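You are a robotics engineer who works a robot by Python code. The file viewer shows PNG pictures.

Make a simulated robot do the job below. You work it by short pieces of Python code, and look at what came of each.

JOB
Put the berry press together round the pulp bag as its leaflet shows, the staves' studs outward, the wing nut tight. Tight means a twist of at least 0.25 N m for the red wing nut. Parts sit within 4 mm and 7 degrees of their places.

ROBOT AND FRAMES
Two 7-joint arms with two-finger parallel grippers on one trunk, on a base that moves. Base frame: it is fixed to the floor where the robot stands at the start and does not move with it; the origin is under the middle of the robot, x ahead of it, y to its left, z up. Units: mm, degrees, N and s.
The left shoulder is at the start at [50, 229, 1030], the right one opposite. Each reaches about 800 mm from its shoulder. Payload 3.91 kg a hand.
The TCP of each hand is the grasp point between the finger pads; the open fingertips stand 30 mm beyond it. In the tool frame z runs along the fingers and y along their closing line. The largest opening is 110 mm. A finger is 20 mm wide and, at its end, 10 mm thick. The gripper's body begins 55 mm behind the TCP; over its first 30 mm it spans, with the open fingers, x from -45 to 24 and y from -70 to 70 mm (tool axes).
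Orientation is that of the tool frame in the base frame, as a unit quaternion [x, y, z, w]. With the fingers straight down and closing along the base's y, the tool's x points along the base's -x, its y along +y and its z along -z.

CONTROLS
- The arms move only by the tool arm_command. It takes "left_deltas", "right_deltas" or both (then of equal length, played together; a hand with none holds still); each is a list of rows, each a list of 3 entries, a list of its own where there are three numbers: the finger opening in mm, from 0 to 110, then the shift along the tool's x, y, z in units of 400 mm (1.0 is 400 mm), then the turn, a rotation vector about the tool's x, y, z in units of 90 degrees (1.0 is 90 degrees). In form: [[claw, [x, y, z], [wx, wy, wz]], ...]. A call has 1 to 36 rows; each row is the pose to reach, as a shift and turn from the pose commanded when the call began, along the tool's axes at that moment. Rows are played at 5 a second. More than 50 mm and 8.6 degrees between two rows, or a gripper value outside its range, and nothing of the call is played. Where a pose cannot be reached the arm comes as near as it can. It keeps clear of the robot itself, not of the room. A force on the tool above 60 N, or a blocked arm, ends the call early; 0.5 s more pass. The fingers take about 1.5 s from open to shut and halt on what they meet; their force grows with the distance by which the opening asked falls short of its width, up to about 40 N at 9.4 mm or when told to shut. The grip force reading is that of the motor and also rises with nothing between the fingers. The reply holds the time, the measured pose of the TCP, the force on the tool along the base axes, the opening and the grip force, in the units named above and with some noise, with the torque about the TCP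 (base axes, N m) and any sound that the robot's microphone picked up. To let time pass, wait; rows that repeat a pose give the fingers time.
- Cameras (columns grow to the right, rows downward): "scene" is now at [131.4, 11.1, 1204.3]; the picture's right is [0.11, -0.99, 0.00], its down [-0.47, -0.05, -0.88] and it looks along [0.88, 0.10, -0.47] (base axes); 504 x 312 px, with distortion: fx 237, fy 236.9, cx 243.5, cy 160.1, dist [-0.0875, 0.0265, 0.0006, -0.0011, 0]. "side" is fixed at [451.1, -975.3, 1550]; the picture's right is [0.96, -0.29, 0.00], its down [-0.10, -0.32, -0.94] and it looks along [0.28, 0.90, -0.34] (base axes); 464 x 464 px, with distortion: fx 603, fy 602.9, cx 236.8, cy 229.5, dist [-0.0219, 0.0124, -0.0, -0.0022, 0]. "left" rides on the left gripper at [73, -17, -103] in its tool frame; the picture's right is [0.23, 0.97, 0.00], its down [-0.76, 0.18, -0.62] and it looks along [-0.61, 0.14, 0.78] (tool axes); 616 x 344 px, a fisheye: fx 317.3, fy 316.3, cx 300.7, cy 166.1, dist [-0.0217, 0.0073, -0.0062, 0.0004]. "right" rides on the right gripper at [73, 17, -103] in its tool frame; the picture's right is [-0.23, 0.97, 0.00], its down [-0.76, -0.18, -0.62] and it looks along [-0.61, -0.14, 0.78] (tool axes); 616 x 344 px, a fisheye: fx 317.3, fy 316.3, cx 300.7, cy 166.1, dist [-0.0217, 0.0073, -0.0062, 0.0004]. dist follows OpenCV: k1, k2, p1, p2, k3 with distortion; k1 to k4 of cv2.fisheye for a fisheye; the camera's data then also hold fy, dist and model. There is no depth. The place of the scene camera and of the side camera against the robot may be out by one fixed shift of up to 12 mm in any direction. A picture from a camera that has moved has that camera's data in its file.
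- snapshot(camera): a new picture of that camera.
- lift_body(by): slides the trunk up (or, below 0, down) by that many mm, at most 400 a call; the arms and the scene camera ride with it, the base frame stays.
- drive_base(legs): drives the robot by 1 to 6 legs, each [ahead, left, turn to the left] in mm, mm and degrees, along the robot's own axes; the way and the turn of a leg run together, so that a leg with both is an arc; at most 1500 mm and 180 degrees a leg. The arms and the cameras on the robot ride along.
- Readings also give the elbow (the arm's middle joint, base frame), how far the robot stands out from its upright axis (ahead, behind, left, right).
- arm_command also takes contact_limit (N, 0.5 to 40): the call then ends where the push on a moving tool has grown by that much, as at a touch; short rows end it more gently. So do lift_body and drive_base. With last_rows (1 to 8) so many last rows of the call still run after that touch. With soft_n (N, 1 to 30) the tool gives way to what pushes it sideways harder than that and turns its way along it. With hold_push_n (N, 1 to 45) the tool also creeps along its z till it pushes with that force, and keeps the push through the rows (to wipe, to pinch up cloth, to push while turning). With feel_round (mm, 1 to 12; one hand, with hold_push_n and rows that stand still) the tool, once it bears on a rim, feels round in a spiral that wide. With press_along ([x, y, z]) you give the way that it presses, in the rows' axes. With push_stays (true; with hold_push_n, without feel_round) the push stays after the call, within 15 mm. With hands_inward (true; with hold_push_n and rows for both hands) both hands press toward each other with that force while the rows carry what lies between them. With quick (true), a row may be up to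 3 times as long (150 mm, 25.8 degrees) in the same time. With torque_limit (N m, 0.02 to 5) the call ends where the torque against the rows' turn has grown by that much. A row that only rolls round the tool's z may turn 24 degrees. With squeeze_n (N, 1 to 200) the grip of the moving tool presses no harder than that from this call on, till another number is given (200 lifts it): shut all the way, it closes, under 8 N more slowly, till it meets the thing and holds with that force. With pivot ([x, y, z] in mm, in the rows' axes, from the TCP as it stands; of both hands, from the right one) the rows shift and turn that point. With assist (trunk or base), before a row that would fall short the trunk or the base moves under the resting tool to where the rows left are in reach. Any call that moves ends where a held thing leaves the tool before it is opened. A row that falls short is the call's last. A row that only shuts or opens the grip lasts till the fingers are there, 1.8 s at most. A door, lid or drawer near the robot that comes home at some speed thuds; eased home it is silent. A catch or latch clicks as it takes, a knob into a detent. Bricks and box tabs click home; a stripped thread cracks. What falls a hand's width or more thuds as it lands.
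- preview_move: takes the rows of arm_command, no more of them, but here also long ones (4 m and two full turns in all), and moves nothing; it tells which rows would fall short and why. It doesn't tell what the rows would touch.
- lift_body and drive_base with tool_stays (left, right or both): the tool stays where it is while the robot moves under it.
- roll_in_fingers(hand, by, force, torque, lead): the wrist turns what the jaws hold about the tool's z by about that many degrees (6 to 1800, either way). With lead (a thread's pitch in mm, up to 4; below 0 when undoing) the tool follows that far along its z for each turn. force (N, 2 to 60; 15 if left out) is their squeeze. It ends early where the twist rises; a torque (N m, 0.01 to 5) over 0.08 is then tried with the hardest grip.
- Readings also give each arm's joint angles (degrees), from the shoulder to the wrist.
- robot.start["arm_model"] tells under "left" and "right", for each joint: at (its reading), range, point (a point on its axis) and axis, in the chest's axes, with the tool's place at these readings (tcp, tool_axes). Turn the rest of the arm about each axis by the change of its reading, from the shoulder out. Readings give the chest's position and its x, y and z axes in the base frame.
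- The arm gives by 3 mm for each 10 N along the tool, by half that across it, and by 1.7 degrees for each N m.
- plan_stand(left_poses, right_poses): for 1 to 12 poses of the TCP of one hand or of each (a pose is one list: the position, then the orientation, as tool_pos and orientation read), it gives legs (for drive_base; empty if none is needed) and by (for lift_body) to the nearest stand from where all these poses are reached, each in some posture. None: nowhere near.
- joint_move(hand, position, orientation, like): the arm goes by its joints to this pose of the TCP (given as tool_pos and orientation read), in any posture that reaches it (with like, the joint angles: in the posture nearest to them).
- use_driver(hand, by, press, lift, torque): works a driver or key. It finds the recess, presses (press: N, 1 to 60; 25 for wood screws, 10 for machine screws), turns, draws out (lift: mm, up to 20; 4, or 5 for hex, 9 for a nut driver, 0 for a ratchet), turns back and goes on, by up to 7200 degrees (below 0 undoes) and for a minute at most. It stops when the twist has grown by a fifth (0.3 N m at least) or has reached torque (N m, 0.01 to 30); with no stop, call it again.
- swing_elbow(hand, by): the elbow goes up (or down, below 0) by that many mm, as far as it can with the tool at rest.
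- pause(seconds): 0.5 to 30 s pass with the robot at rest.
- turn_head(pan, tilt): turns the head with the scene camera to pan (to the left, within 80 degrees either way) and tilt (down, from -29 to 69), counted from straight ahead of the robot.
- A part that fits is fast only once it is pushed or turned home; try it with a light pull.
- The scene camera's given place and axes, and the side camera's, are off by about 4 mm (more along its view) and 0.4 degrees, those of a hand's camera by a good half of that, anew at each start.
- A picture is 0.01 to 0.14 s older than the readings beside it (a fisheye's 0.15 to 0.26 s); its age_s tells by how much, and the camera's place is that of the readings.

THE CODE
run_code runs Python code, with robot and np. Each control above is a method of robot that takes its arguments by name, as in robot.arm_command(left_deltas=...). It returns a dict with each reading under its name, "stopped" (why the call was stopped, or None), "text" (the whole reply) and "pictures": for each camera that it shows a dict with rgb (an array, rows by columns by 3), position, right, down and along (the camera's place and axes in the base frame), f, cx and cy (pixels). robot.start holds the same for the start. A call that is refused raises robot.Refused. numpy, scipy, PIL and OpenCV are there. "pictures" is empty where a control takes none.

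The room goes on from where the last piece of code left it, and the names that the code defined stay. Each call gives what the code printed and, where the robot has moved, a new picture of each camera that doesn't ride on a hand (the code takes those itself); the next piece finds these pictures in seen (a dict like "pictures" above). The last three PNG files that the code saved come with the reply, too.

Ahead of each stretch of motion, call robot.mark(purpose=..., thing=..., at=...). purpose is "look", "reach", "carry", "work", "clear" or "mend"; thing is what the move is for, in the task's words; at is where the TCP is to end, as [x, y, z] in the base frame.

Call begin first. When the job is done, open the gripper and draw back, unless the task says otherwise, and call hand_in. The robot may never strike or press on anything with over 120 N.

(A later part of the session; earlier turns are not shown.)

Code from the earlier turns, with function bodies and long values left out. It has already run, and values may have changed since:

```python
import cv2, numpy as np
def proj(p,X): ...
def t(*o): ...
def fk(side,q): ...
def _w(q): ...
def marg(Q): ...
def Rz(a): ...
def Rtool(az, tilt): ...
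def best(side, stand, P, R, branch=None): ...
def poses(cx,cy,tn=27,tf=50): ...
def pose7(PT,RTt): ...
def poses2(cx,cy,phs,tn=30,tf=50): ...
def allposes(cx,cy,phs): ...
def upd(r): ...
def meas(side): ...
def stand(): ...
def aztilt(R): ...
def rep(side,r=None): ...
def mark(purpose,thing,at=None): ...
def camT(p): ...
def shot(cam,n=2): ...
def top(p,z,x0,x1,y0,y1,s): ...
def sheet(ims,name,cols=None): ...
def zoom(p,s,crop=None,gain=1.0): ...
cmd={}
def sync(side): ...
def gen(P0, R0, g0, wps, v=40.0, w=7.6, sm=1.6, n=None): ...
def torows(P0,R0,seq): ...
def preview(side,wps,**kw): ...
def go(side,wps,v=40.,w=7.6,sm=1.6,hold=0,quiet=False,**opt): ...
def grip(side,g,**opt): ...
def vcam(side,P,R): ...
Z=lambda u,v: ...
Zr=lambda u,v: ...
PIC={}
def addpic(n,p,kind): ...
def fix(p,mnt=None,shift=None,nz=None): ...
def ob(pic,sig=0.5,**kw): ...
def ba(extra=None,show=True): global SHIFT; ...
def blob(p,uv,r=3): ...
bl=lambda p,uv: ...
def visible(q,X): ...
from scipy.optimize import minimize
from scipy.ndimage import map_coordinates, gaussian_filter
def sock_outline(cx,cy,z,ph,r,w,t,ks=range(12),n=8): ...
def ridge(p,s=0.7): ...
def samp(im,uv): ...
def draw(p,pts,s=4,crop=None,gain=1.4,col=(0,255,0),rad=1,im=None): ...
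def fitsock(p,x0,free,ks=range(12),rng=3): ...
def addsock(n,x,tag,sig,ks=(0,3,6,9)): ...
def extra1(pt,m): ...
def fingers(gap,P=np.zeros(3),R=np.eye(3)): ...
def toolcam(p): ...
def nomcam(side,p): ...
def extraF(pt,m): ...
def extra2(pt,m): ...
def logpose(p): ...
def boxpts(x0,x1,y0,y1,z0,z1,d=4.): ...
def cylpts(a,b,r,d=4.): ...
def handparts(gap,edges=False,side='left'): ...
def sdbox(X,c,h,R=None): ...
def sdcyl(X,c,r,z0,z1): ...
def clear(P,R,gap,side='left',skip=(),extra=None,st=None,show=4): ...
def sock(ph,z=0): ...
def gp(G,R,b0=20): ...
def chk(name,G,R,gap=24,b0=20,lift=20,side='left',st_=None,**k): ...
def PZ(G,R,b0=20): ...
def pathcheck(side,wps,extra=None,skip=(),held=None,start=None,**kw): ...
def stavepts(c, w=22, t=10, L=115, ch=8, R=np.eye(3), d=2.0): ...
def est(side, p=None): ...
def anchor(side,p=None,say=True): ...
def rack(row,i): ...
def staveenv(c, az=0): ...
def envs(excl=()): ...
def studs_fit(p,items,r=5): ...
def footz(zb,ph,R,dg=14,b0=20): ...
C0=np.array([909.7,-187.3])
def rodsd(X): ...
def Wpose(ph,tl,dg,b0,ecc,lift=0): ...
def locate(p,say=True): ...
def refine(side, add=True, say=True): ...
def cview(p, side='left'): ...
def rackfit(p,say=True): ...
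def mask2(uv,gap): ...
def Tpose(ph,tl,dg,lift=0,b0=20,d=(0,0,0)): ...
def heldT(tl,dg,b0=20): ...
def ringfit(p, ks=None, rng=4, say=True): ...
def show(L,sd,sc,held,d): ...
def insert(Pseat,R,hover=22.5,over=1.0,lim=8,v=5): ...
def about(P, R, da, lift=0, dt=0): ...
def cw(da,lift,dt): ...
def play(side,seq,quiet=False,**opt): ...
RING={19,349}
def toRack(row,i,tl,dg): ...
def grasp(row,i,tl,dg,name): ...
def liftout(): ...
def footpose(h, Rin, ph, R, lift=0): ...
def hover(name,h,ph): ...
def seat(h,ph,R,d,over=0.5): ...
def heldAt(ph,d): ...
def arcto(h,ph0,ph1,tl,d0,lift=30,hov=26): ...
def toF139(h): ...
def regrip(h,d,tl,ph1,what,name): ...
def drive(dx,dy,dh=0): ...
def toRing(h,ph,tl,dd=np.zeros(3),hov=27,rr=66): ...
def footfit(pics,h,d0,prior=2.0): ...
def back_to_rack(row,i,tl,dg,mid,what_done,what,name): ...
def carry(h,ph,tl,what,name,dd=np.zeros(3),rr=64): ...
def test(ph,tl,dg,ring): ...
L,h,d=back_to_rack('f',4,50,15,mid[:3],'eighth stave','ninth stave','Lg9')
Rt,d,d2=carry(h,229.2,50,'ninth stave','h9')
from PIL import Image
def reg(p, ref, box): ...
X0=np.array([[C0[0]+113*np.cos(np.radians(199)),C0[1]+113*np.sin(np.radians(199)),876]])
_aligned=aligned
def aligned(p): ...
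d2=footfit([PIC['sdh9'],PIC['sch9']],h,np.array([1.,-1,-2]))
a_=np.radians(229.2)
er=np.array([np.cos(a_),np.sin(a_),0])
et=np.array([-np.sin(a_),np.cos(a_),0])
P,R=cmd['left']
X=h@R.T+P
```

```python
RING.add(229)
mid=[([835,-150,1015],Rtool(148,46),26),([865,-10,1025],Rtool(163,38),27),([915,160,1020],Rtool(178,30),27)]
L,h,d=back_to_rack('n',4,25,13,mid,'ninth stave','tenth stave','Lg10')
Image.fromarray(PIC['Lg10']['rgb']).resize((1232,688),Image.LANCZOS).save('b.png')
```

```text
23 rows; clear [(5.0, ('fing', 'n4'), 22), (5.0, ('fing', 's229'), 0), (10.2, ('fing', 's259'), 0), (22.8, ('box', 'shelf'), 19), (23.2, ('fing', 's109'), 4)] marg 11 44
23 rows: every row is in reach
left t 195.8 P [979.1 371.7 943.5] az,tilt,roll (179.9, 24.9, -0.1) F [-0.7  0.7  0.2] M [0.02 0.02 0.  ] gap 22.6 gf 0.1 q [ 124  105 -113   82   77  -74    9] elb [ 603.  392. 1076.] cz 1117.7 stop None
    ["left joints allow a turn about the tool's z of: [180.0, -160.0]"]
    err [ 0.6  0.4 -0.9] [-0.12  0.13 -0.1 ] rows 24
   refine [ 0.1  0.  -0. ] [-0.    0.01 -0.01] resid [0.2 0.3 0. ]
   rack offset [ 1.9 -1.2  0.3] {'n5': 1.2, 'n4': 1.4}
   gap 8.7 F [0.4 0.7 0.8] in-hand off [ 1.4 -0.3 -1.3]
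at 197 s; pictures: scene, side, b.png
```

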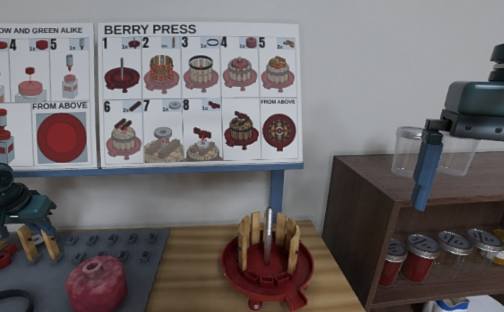

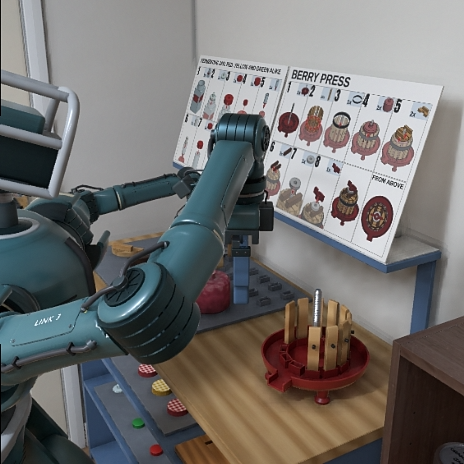

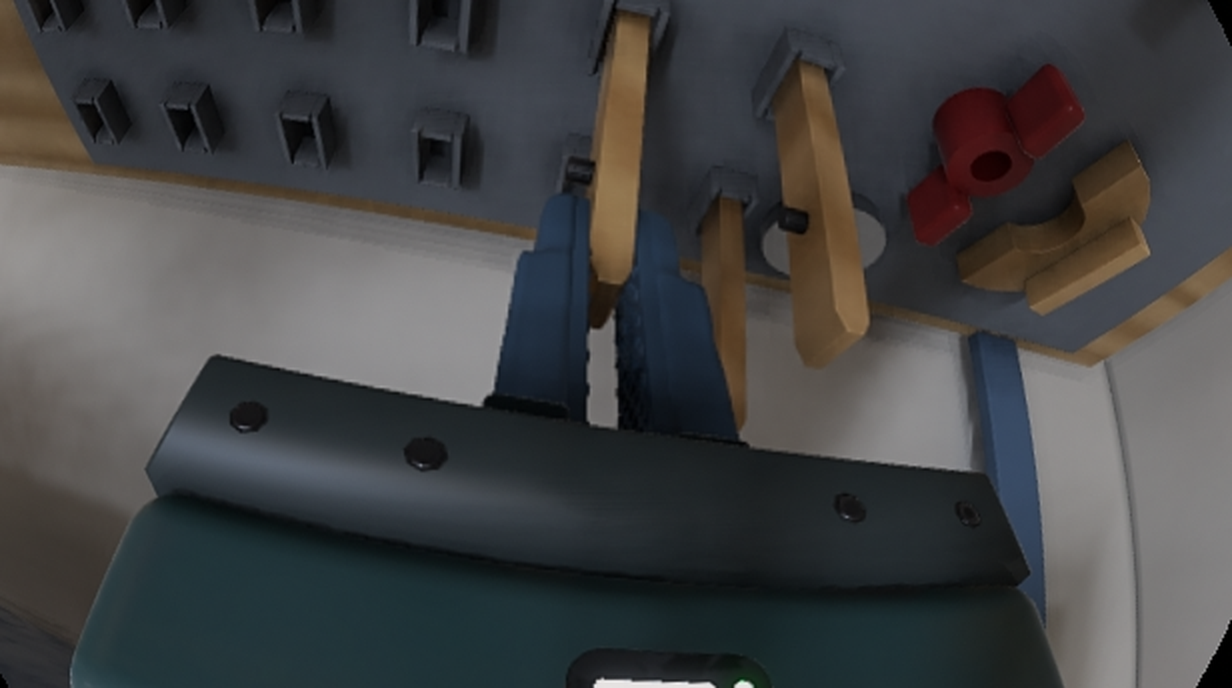

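```python
wp,Rt_=toRing(h,199.2,25,rr=64); print([ (w[0]+20*w[1][:,2]).round() for w in wp])
Rt,d,d2=carry(h,199.2,25,'tenth stave','h10')
print(d,d2)
```

```text
[array([987., 371., 942.]), array([987., 371., 951.]), array([962., 336., 960.]), array([958., 271., 970.]), array([950., 130., 978.]), array([895.,  20., 998.]), array([ 838., -115.,  998.]), array([ 842., -198.,  988.]), array([ 848., -207.,  983.])]
23 rows; clear [(9.9, ('held', 's229'), 22), (13.5, ('fing', 's229'), 22), (14.2, ('box', 'shelf'), 2), (23.0, ('box', 'leaflet'), 2), (25.1, ('held', 's109'), 17)] marg 21 39
23 rows: every row is in reach
left t 201.5 P [ 846.5 -198.6  999.7] az,tilt,roll (109.3, 25.0, -0.3) F [1.  0.2 0.2] M [ 0.01 -0.02  0.  ] gap 8.7 gf 40.1 q [ 110   45 -106  104   96  -61   19] elb [ 787.  176. 1193.] cz 1117.3 stop None
    ["left joints allow a turn about the tool's z of: [190.0, -150.0]"]
    err [ 1.4  0.8 -1.7] [-0.1   0.32  0.13] rows 24
   refine [ 0.1  0.  -0. ] [0.   0.02 0.01] resid [ 0.7  0.5 -0.7]
   ringfit true-cmd [-0.8 -0.2  5. ] score 0.012 n 167 reading-cmd [ 0.7  0.5 -0.7]
   foot radial 0.8 tang -0.1 z 888.0
   ring shift px [-0.17  0.02]   ring shift px [-0.05  0.23]  footfit [-0.7  1.9  1.6] 19.5
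[-0.84 -0.19  5.  ] [-0.68  1.94  1.59]
at 202 s; pictures: scene, side, a.png
```

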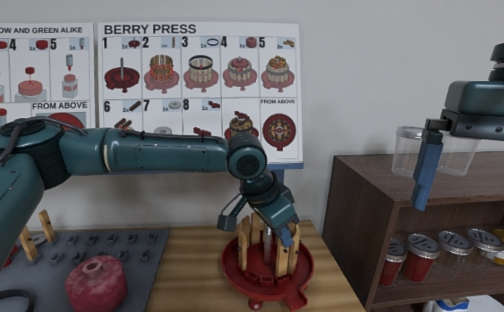

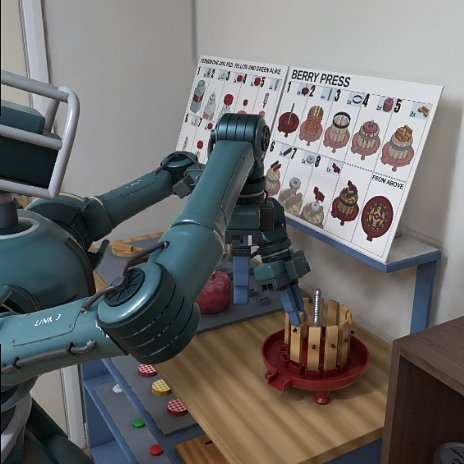

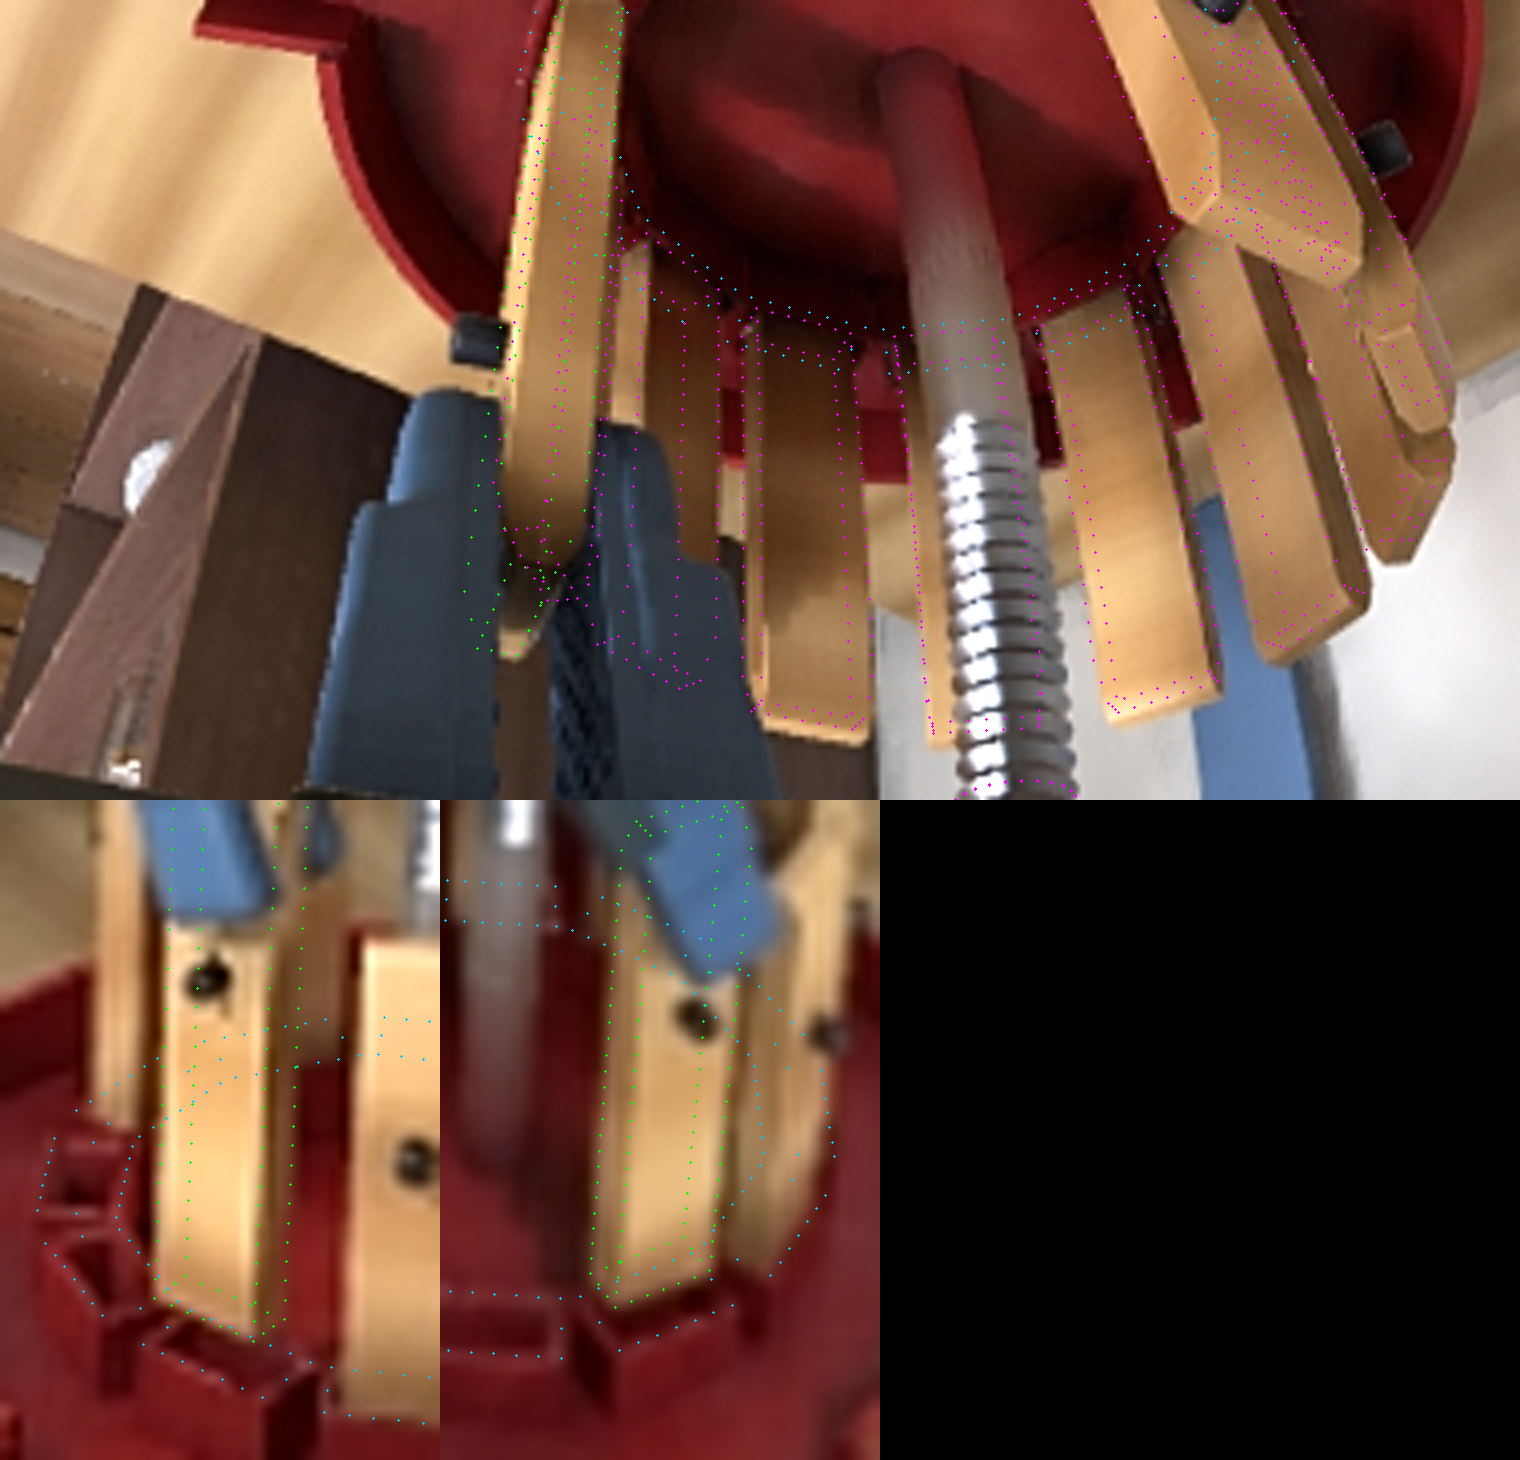

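```python
r=seat(h,199.2,Rt,np.array([-0.6,1.2,0.5]))
P,R=cmd['left']; X=h@R.T+P; print(X[:,2].min(),X[:,2].max())
```

```text
left t 203.2 P [ 845.5 -200.6  974.3] az,tilt,roll (109.1, 25.1, 0.0) F [ 0.4 -0.2  2.8] M [ 0.02 -0.02  0.  ] gap 8.7 gf 40.1 q [ 108   44 -109  105   93  -58   20] elb [ 788.  171. 1187.] cz 1120.7 stop None
854.9974829440006 967.0021545174967
at 203 s; pictures: scene, side
```

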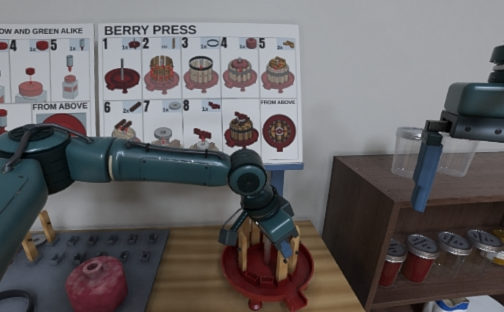

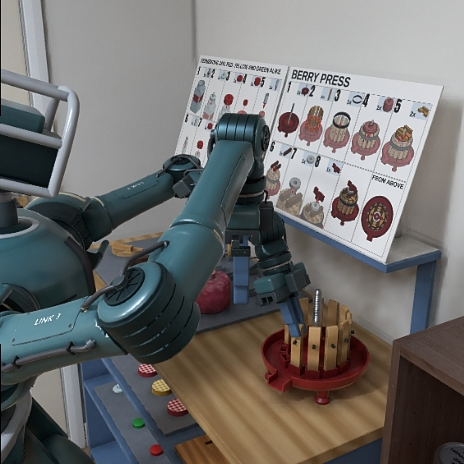

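```python
RING.add(199)
mid=[([842,-120,1030],Rtool(122,28),26),([870,20,1030],Rtool(146,35),27),([920,190,1020],Rtool(172,44),27),([965,350,1008],Rtool(180,50),27)]
L,h,d=back_to_rack('f',5,50,15,mid,'tenth stave','eleventh stave','Lg11')
Image.fromarray(PIC['Lg11']['rgb']).resize((1232,688),Image.LANCZOS).save('b.png')
```

```text
24 rows; clear [(5.0, ('fing', 'f5'), 23), (5.0, ('fing', 's199'), 0), (10.0, ('fing', 's229'), 0), (15.6, ('body', 'n5'), 23), (20.2, ('fing', 'n5'), 23)] marg 14 55
24 rows: every row is in reach
left t 208.9 P [1046.2  432.5  937.4] az,tilt,roll (179.8, 50.0, 0.0) F [-0.7  1.2 -0.2] M [ 0.   -0.04 -0.01] gap 22.3 gf 0.1 q [ 130  106 -125   69   84  -40   -6] elb [ 602.  394. 1064.] cz 1119.0 stop None
    ["left joints allow a turn about the tool's z of: [160.0, -180.0]"]
    err [-0.4  1.1  0.2] [ 0.04  0.01 -0.22] rows 25
   refine [-0.   0.   0.1] [ 0.01  0.   -0.  ] resid [-0.5  0.5  0.4]
   rack offset [ 0.4 -0.5  1.4] {'f5': 0.1}
   gap 9.1 F [-0.4  0.7 -0.6] in-hand off [-0.1  0.4 -0.3]
at 210 s; pictures: scene, side, b.png
```

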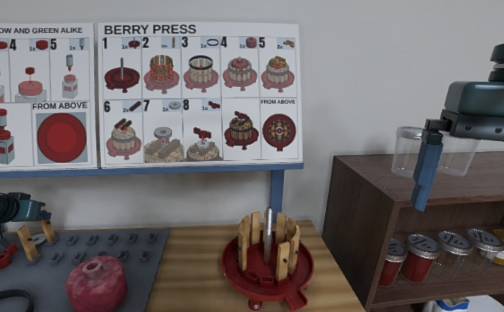

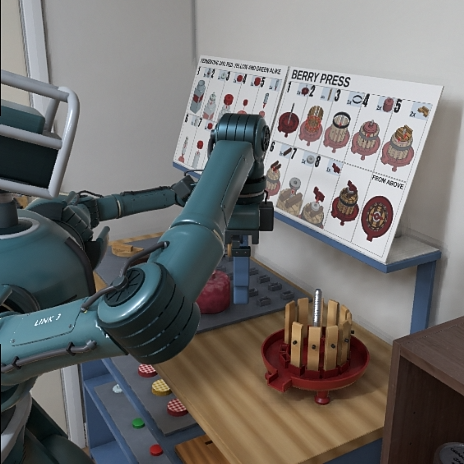

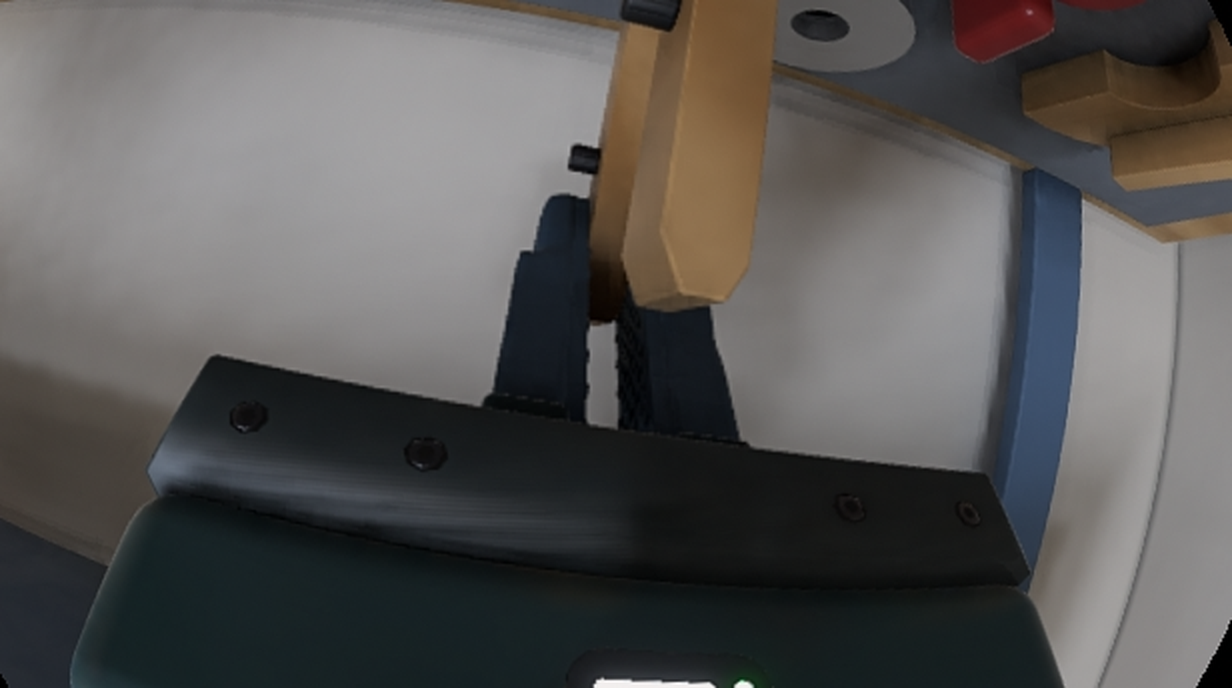

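```python
wp,Rt_=toRing(h,169.2,50,rr=64); print([ (w[0]+20*w[1][:,2]).round() for w in wp])
Rt,d,d2=carry(h,169.2,50,'eleventh stave','h11')
print(d,d2)
```

```text
[array([1062.,  431.,  940.]), array([1062.,  431.,  949.]), array([1005.,  406.,  958.]), array([958., 331., 978.]), array([950., 130., 985.]), array([895.,  20., 998.]), array([ 838., -115.,  998.]), array([ 846., -164.,  985.]), array([ 846., -175.,  980.])]
28 rows; clear [(9.9, ('held', 's199'), 27), (13.1, ('box', 'shelf'), 3), (13.6, ('fing', 's199'), 27), (17.9, ('fing', 'n5'), 5), (19.2, ('flange', 'shelf'), 2)] marg 10 39
28 rows: every row is in reach
left t 215.7 P [ 850.  -158.8  991.3] az,tilt,roll (79.6, 50.1, 0.1) F [ 0.5 -0.1 -0.2] M [-0.   -0.01 -0.01] gap 9.1 gf 39.9 q [ 106   62 -110  105  130  -41  -47] elb [ 760.  260. 1155.] cz 1118.5 stop None
    ["left joints allow a turn about the tool's z of: [130.0, -240.0]"]
    err [ 1.3  1.4 -1.9] [-0.07 -0.09  0.36] rows 29
   refine [ 0.1  0.  -0.2] [ 0.   -0.01  0.01] resid [ 0.6  0.9 -1.3]
   ringfit true-cmd [ 2.3 -2.1 -1.8] score 0.021 n 46 reading-cmd [ 0.6  0.9 -1.3]
   foot radial -2.7 tang 1.5 z 881.0
   ring shift px [-1.67 -1.16]   ring shift px [-0.36  0.28]  footfit [ 2.3 -0.8 -2. ] 16.6
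[ 2.27 -2.08 -1.8 ] [ 2.34 -0.79 -1.98]
at 216 s; pictures: scene, side, a.png
```

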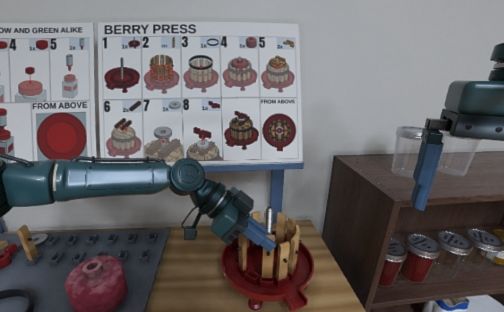

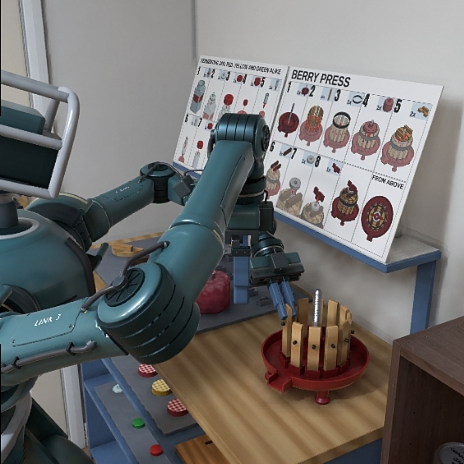

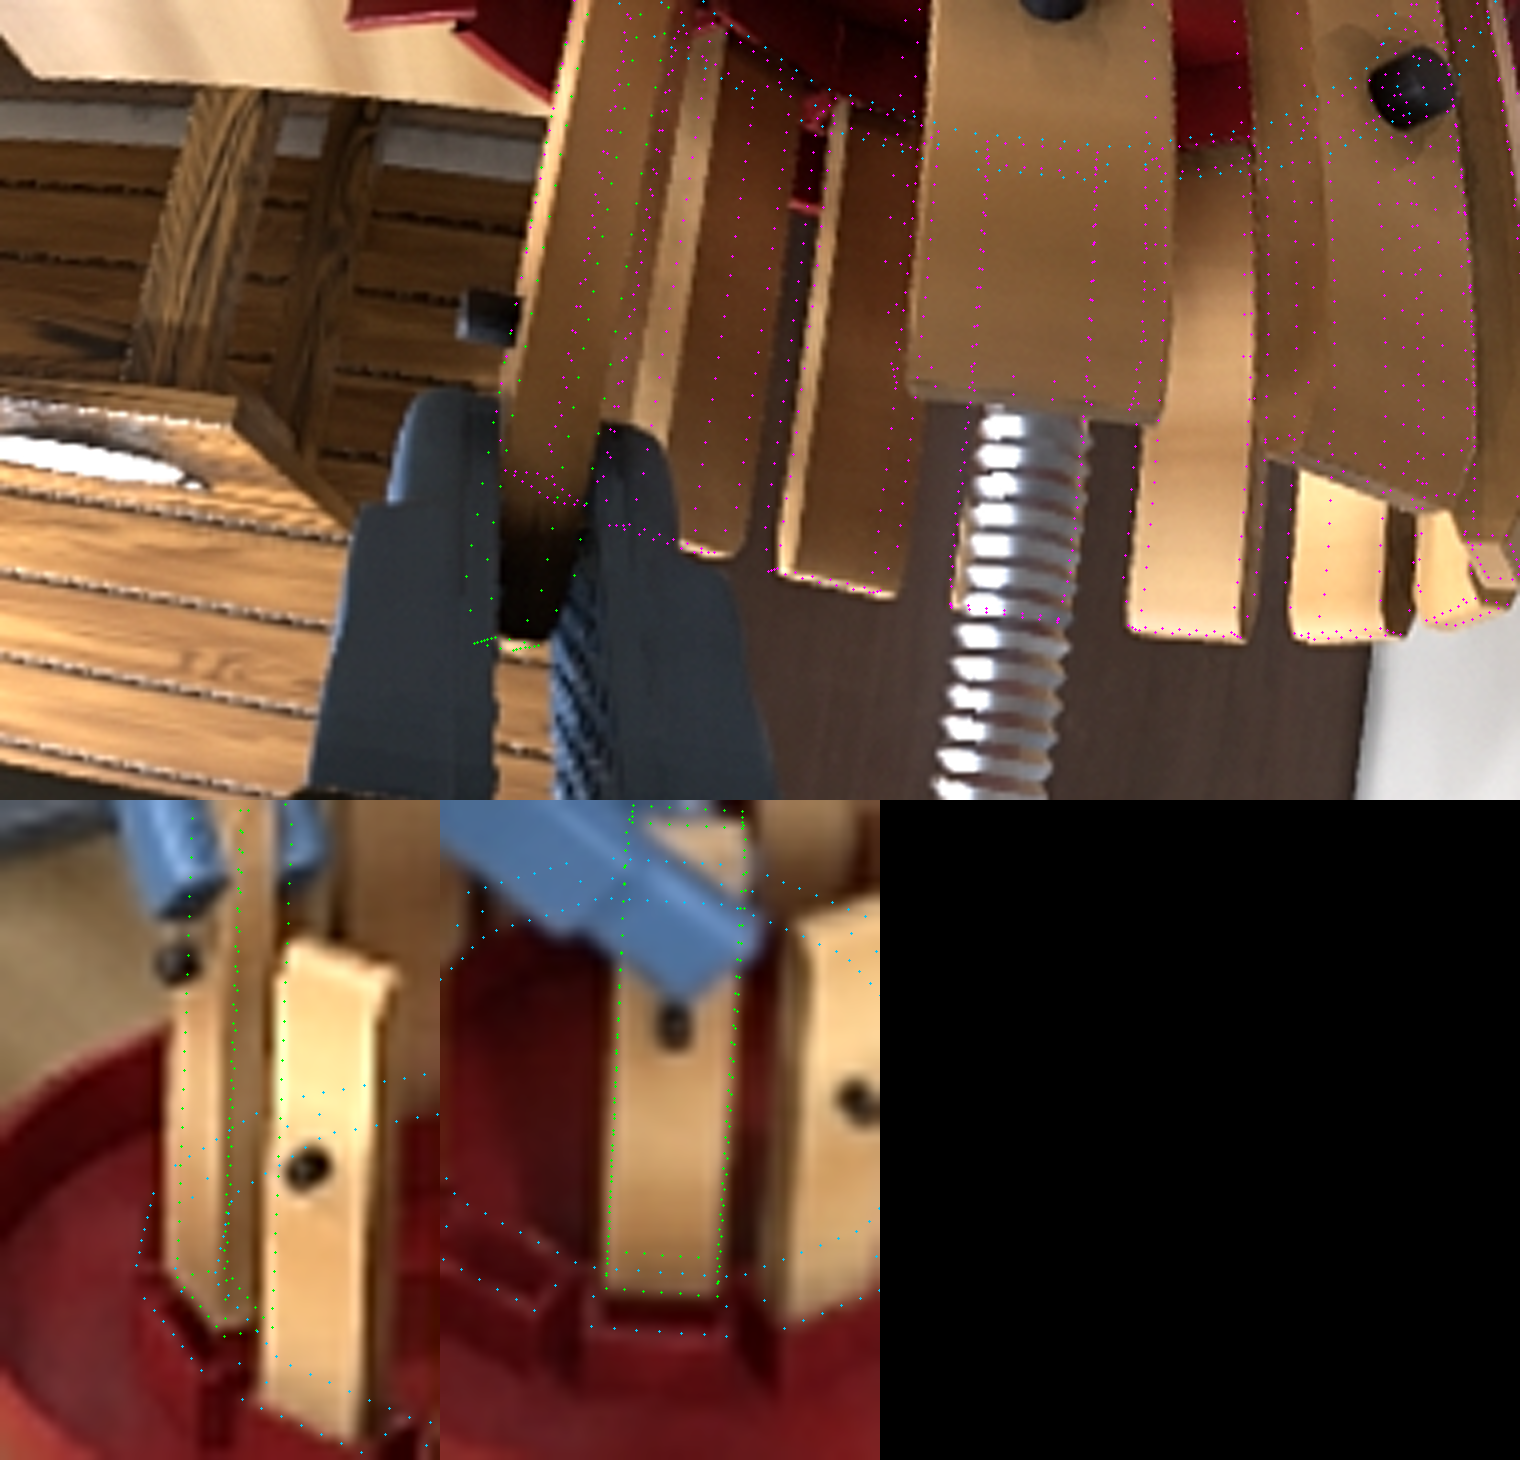

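```python
PIC['sdh11']['shift']=(-0.06,0.07)
s_,f_=reg(PIC['sch11'],PIC['sch10'],(280,283,318,311)); pred=proj(fix(PIC['sch11']),X0)[0]-proj(fix(PIC['sch10']),X0)[0]; print(aligned(PIC['sch10'])[1]+s_-pred)
s_,f_=reg(PIC['sch11'],PIC['sch8'],(280,283,318,311)); pred=proj(fix(PIC['sch11']),X0)[0]-proj(fix(PIC['sch8']),X0)[0]; print(aligned(PIC['sch8'])[1]+s_-pred)
d2=footfit([PIC['sdh11'],PIC['sch11']],h,np.array([1.,-0.5,-1.5]))
show(PIC['Lh11'],PIC['sdh11'],PIC['sch11'],h,d2)
```

```text
[-0.07  0.24]
[0.59 0.28]
   ring shift px [-0.06  0.07]   ring shift px [-0.36  0.28]  footfit [-0.8  0.1  0.7] 16.4
at 216 s; pictures: a.png
```

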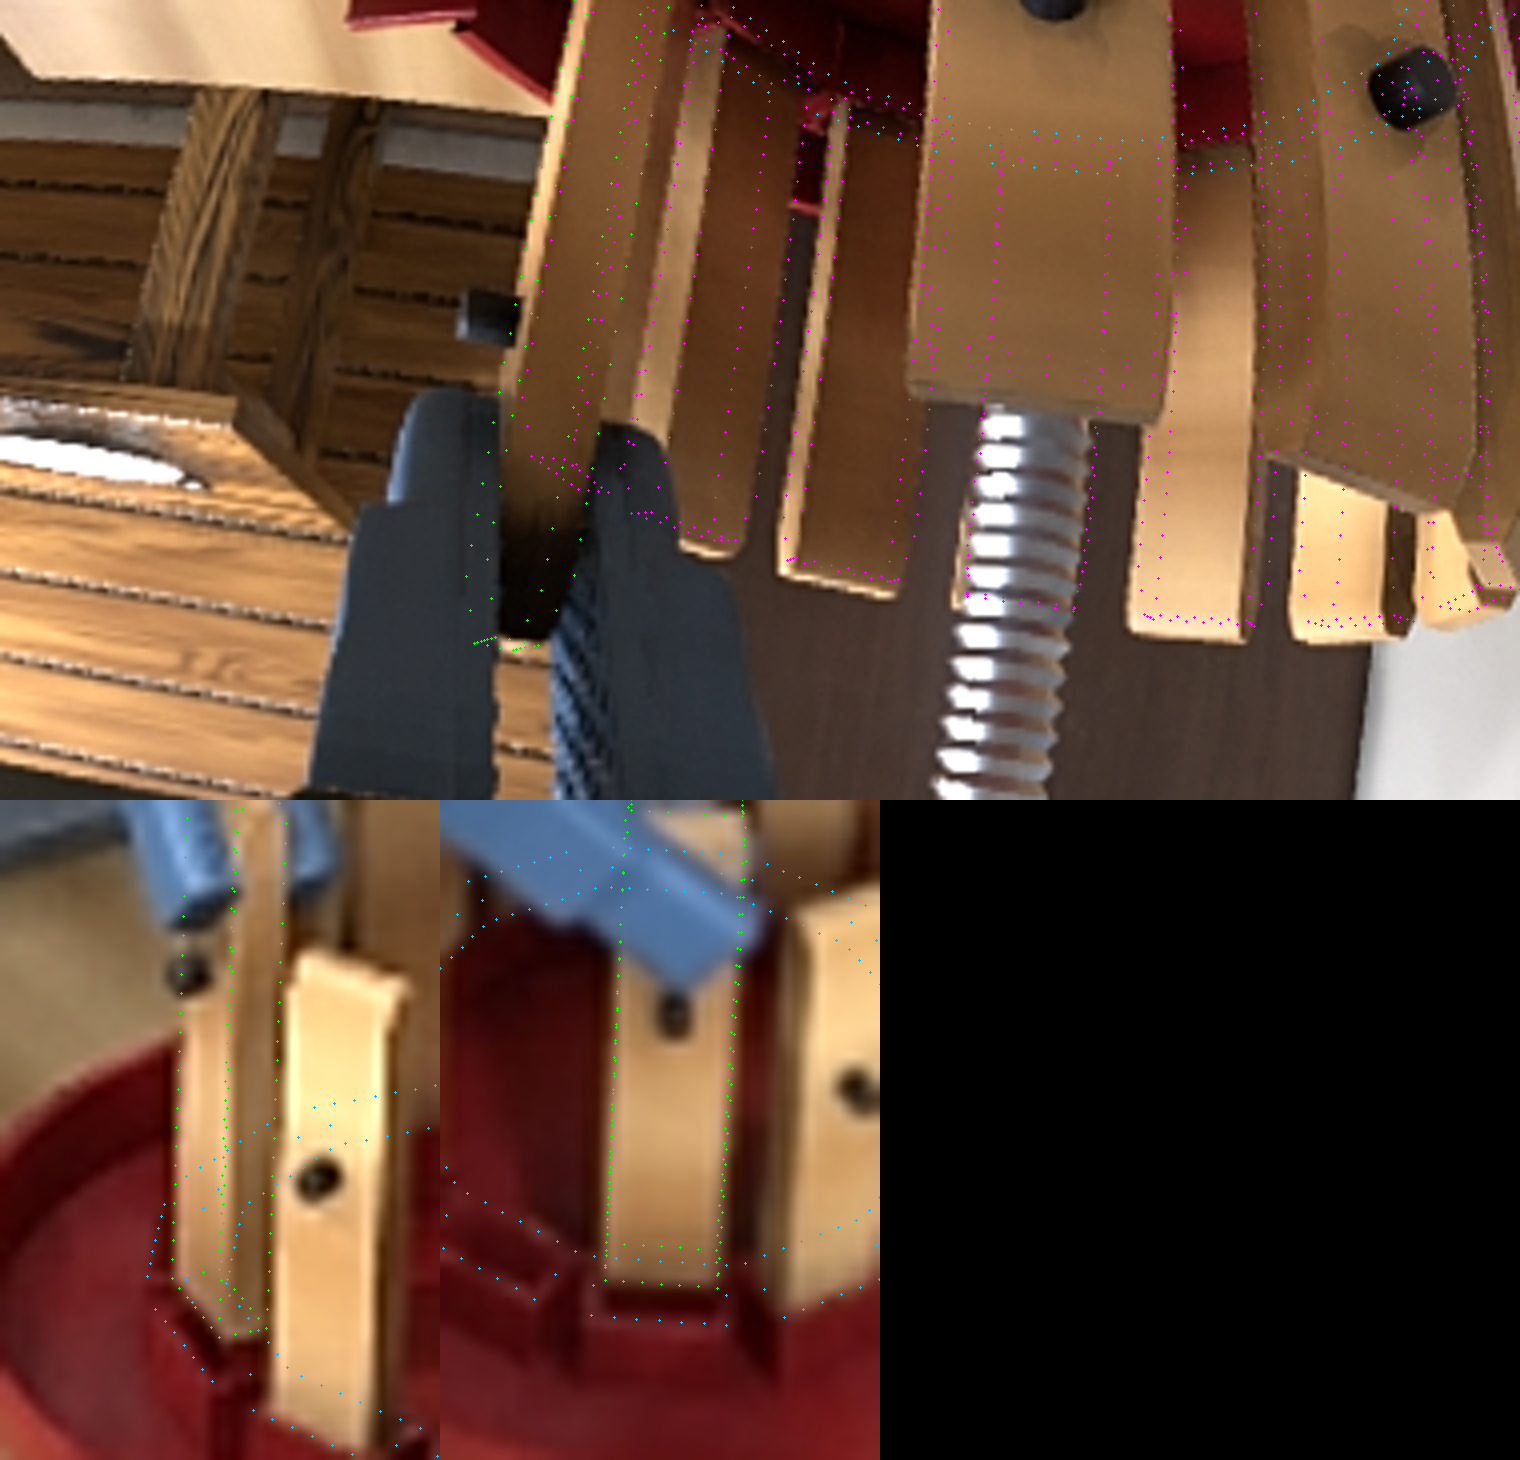

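```python
r=seat(h,169.2,Rt,np.array([0.4,-0.4,-0.6]))
P,R=cmd['left']; X=h@R.T+P; print(X[:,2].min(),X[:,2].max())
```

```text
left t 217.5 P [ 848.9 -158.4  967.1] az,tilt,roll (79.4, 50.1, 0.2) F [ 1.8 -0.3  3.6] M [-0.03 -0.09 -0.01] gap 9.1 gf 39.9 q [ 102   62 -110  105  129  -38  -49] elb [ 762.  255. 1146.] cz 1118.6 stop None
856.0989588289541 968.1006610002531
at 217 s; pictures: scene, side
```

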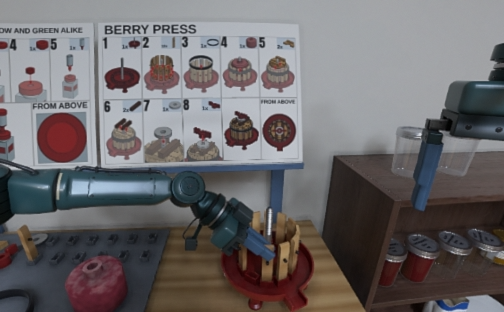

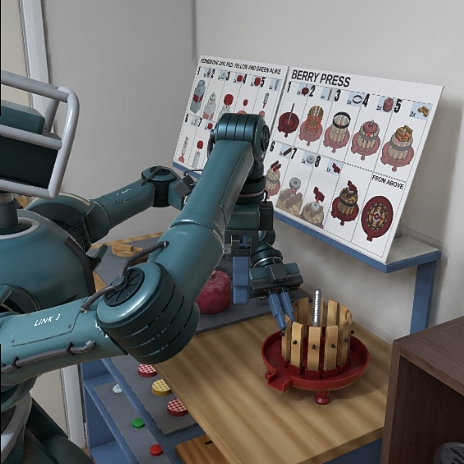

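```python
RING.add(169)
mid=[([850,-80,1030],Rtool(92,44),26),([870,60,1030],Rtool(125,35),27),([905,230,1020],Rtool(162,28),27)]
L,h,d=back_to_rack('n',5,25,13,mid,'eleventh stave','twelfth stave','Lg12')
Image.fromarray(PIC['Lg12']['rgb']).resize((1232,688),Image.LANCZOS).save('b.png')
```

```text
23 rows; clear [(4.7, ('fing', 's169'), 0), (5.0, ('fing', 'n5'), 22), (7.7, ('fing', 's109'), 0), (11.2, ('fing', 's199'), 0), (20.4, ('body', 's79'), 0)] marg 21 45
23 rows: every row is in reach
left t 223.3 P [977.8 432.  945. ] az,tilt,roll (179.9, 24.7, -0.1) F [1.  0.2 0.1] M [0.   0.02 0.03] gap 22.5 gf 0.0 q [ 120  105 -108   71   81  -73   -3] elb [ 601.  395. 1080.] cz 1115.7 stop None
    ["left joints allow a turn about the tool's z of: [170.0, -170.0]"]
    err [-0.6  0.6  0.6] [-0.1   0.27 -0.11] rows 24
   refine [-0.1  0.   0.1] [0.01 0.02 0.01] resid [-1.   0.3  0.6]
   rack offset [ 1.5 -1.4  1.7] {'n5': 0.2}
   gap 8.7 F [ 0.9 -0.8 -0.1] in-hand off [ 1.1 -0.4 -0. ]
at 224 s; pictures: scene, side, b.png
```

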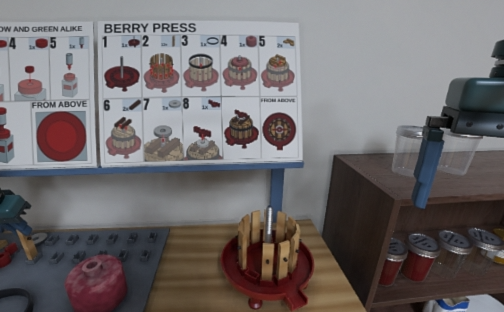

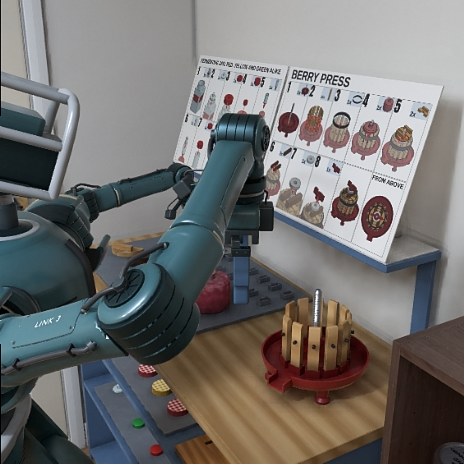

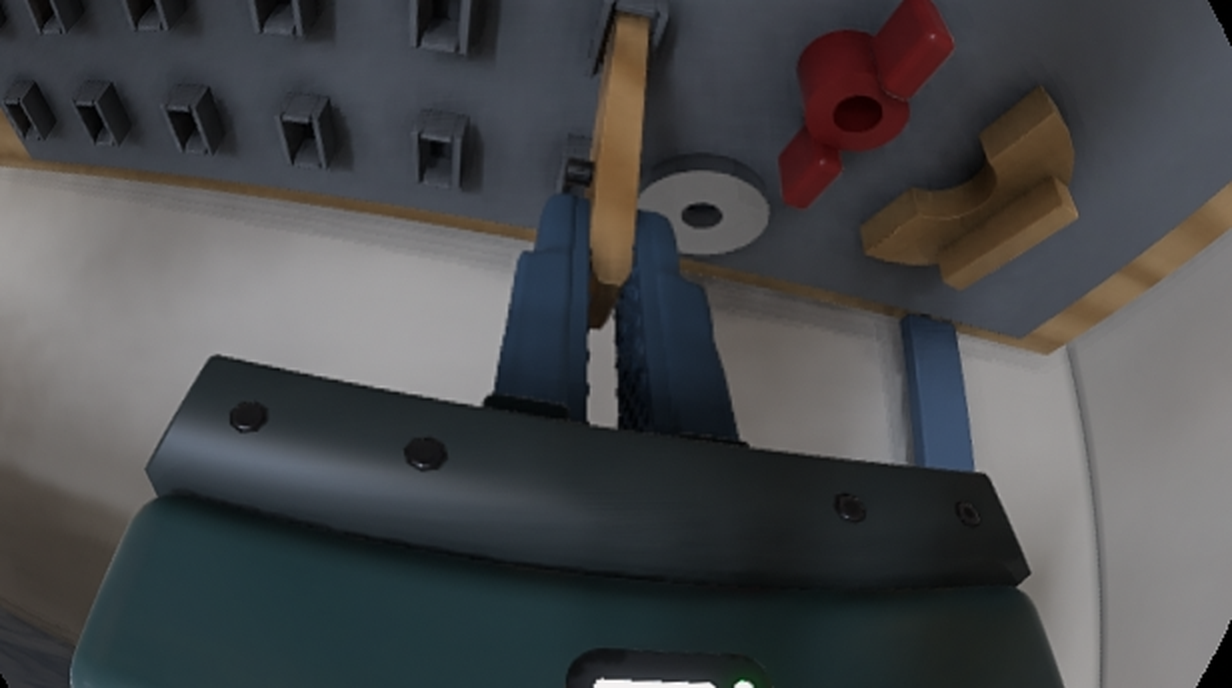

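```python
P,R=cmd['left']; Rt=Rtool(49.2,25); Ph=footpose(h,None,139.2,Rt,27); er=np.array([np.cos(np.radians(139.2)),np.sin(np.radians(139.2)),0])
wp=[(P+[0,0,16],R,None,12),(P+[0,0,25],R,None,6),(gp([962,397,960],R),R,None,30),(gp([950,290,975],Rtool(168,25)),Rtool(168,25),None),
    (gp([940,130,985],Rtool(138,25)),Rtool(138,25),None),(gp([875,0,998],Rtool(100,25)),Rtool(100,25),None),(gp([833,-105,998],Rtool(58,25)),Rtool(58,25),None),
    (Ph+20*er+[0,0,6],Rt,None,30),(Ph,Rt,None,10)]
seq=pathcheck('left',wp,extra=envs(),held=h,w=8.3,skip=(('table','held'),)); pv=preview('left',wp,w=8.3)
```

```text
26 rows; clear [(3.0, ('held', 'dish'), 25), (9.8, ('held', 's109'), 25), (9.9, ('held', 's169'), 25), (12.5, ('fing', 's169'), 25), (13.5, ('fing', 's109'), 25)] marg 32 37
26 rows: every row is in reach
at 224 s; pictures: scene, side
```

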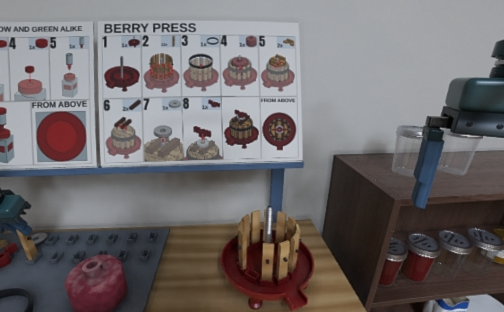

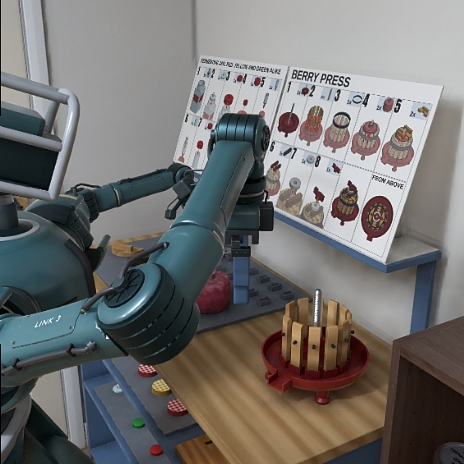

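```python
mark('carry','twelfth stave',footpose(h,None,139.2,Rt,0))
r=go('left',wp,w=8.3,hold=1); refine('left'); assert not r['stopped']
L,d=hover('h12',h,139.2)
PIC['sdh12']['shift']=(-0.06,0.07)
s_,f_=reg(PIC['sch12'],PIC['sch10'],(280,283,318,311)); pred=proj(fix(PIC['sch12']),X0)[0]-proj(fix(PIC['sch10']),X0)[0]; PIC['sch12']['shift']=tuple(np.array([0.05,0.25])+s_-pred)
d2=footfit([PIC['sdh12'],PIC['sch12']],h,d*0.4); show(L,PIC['sdh12'],PIC['sch12'],h,d2); print(d,d2)
```

```text
left t 229.6 P [ 866.3 -137.8  997.9] az,tilt,roll (49.5, 25.0, -0.0) F [-0.   0.3  0.1] M [ 0.01 -0.04  0.01] gap 8.7 gf 40.1 q [ 108   48 -107   87  125  -77  -67] elb [ 783.  193. 1180.] cz 1119.4 stop None
    ["left joints allow a turn about the tool's z of: [110.0, -250.0]"]
    err [-0.5 -0.2 -2.2] [ 0.02 -0.01  0.33] rows 27
   refine [ 0.  -0.  -0.1] [ 0.   -0.    0.01] resid [-0.2  0.2 -0.8]
   ringfit true-cmd [0.9 2.8 1.5] score 0.022 n 116 reading-cmd [-0.2  0.2 -0.8]
   foot radial 1.1 tang -2.7 z 884.4
   ring shift px [-0.06  0.07]   ring shift px [-0.04  0.28]  footfit [ 0.5  0.2 -0.1] 16.2
[0.92 2.79 1.51] [ 0.48  0.16 -0.11]
at 230 s; pictures: scene, side, a.png
```

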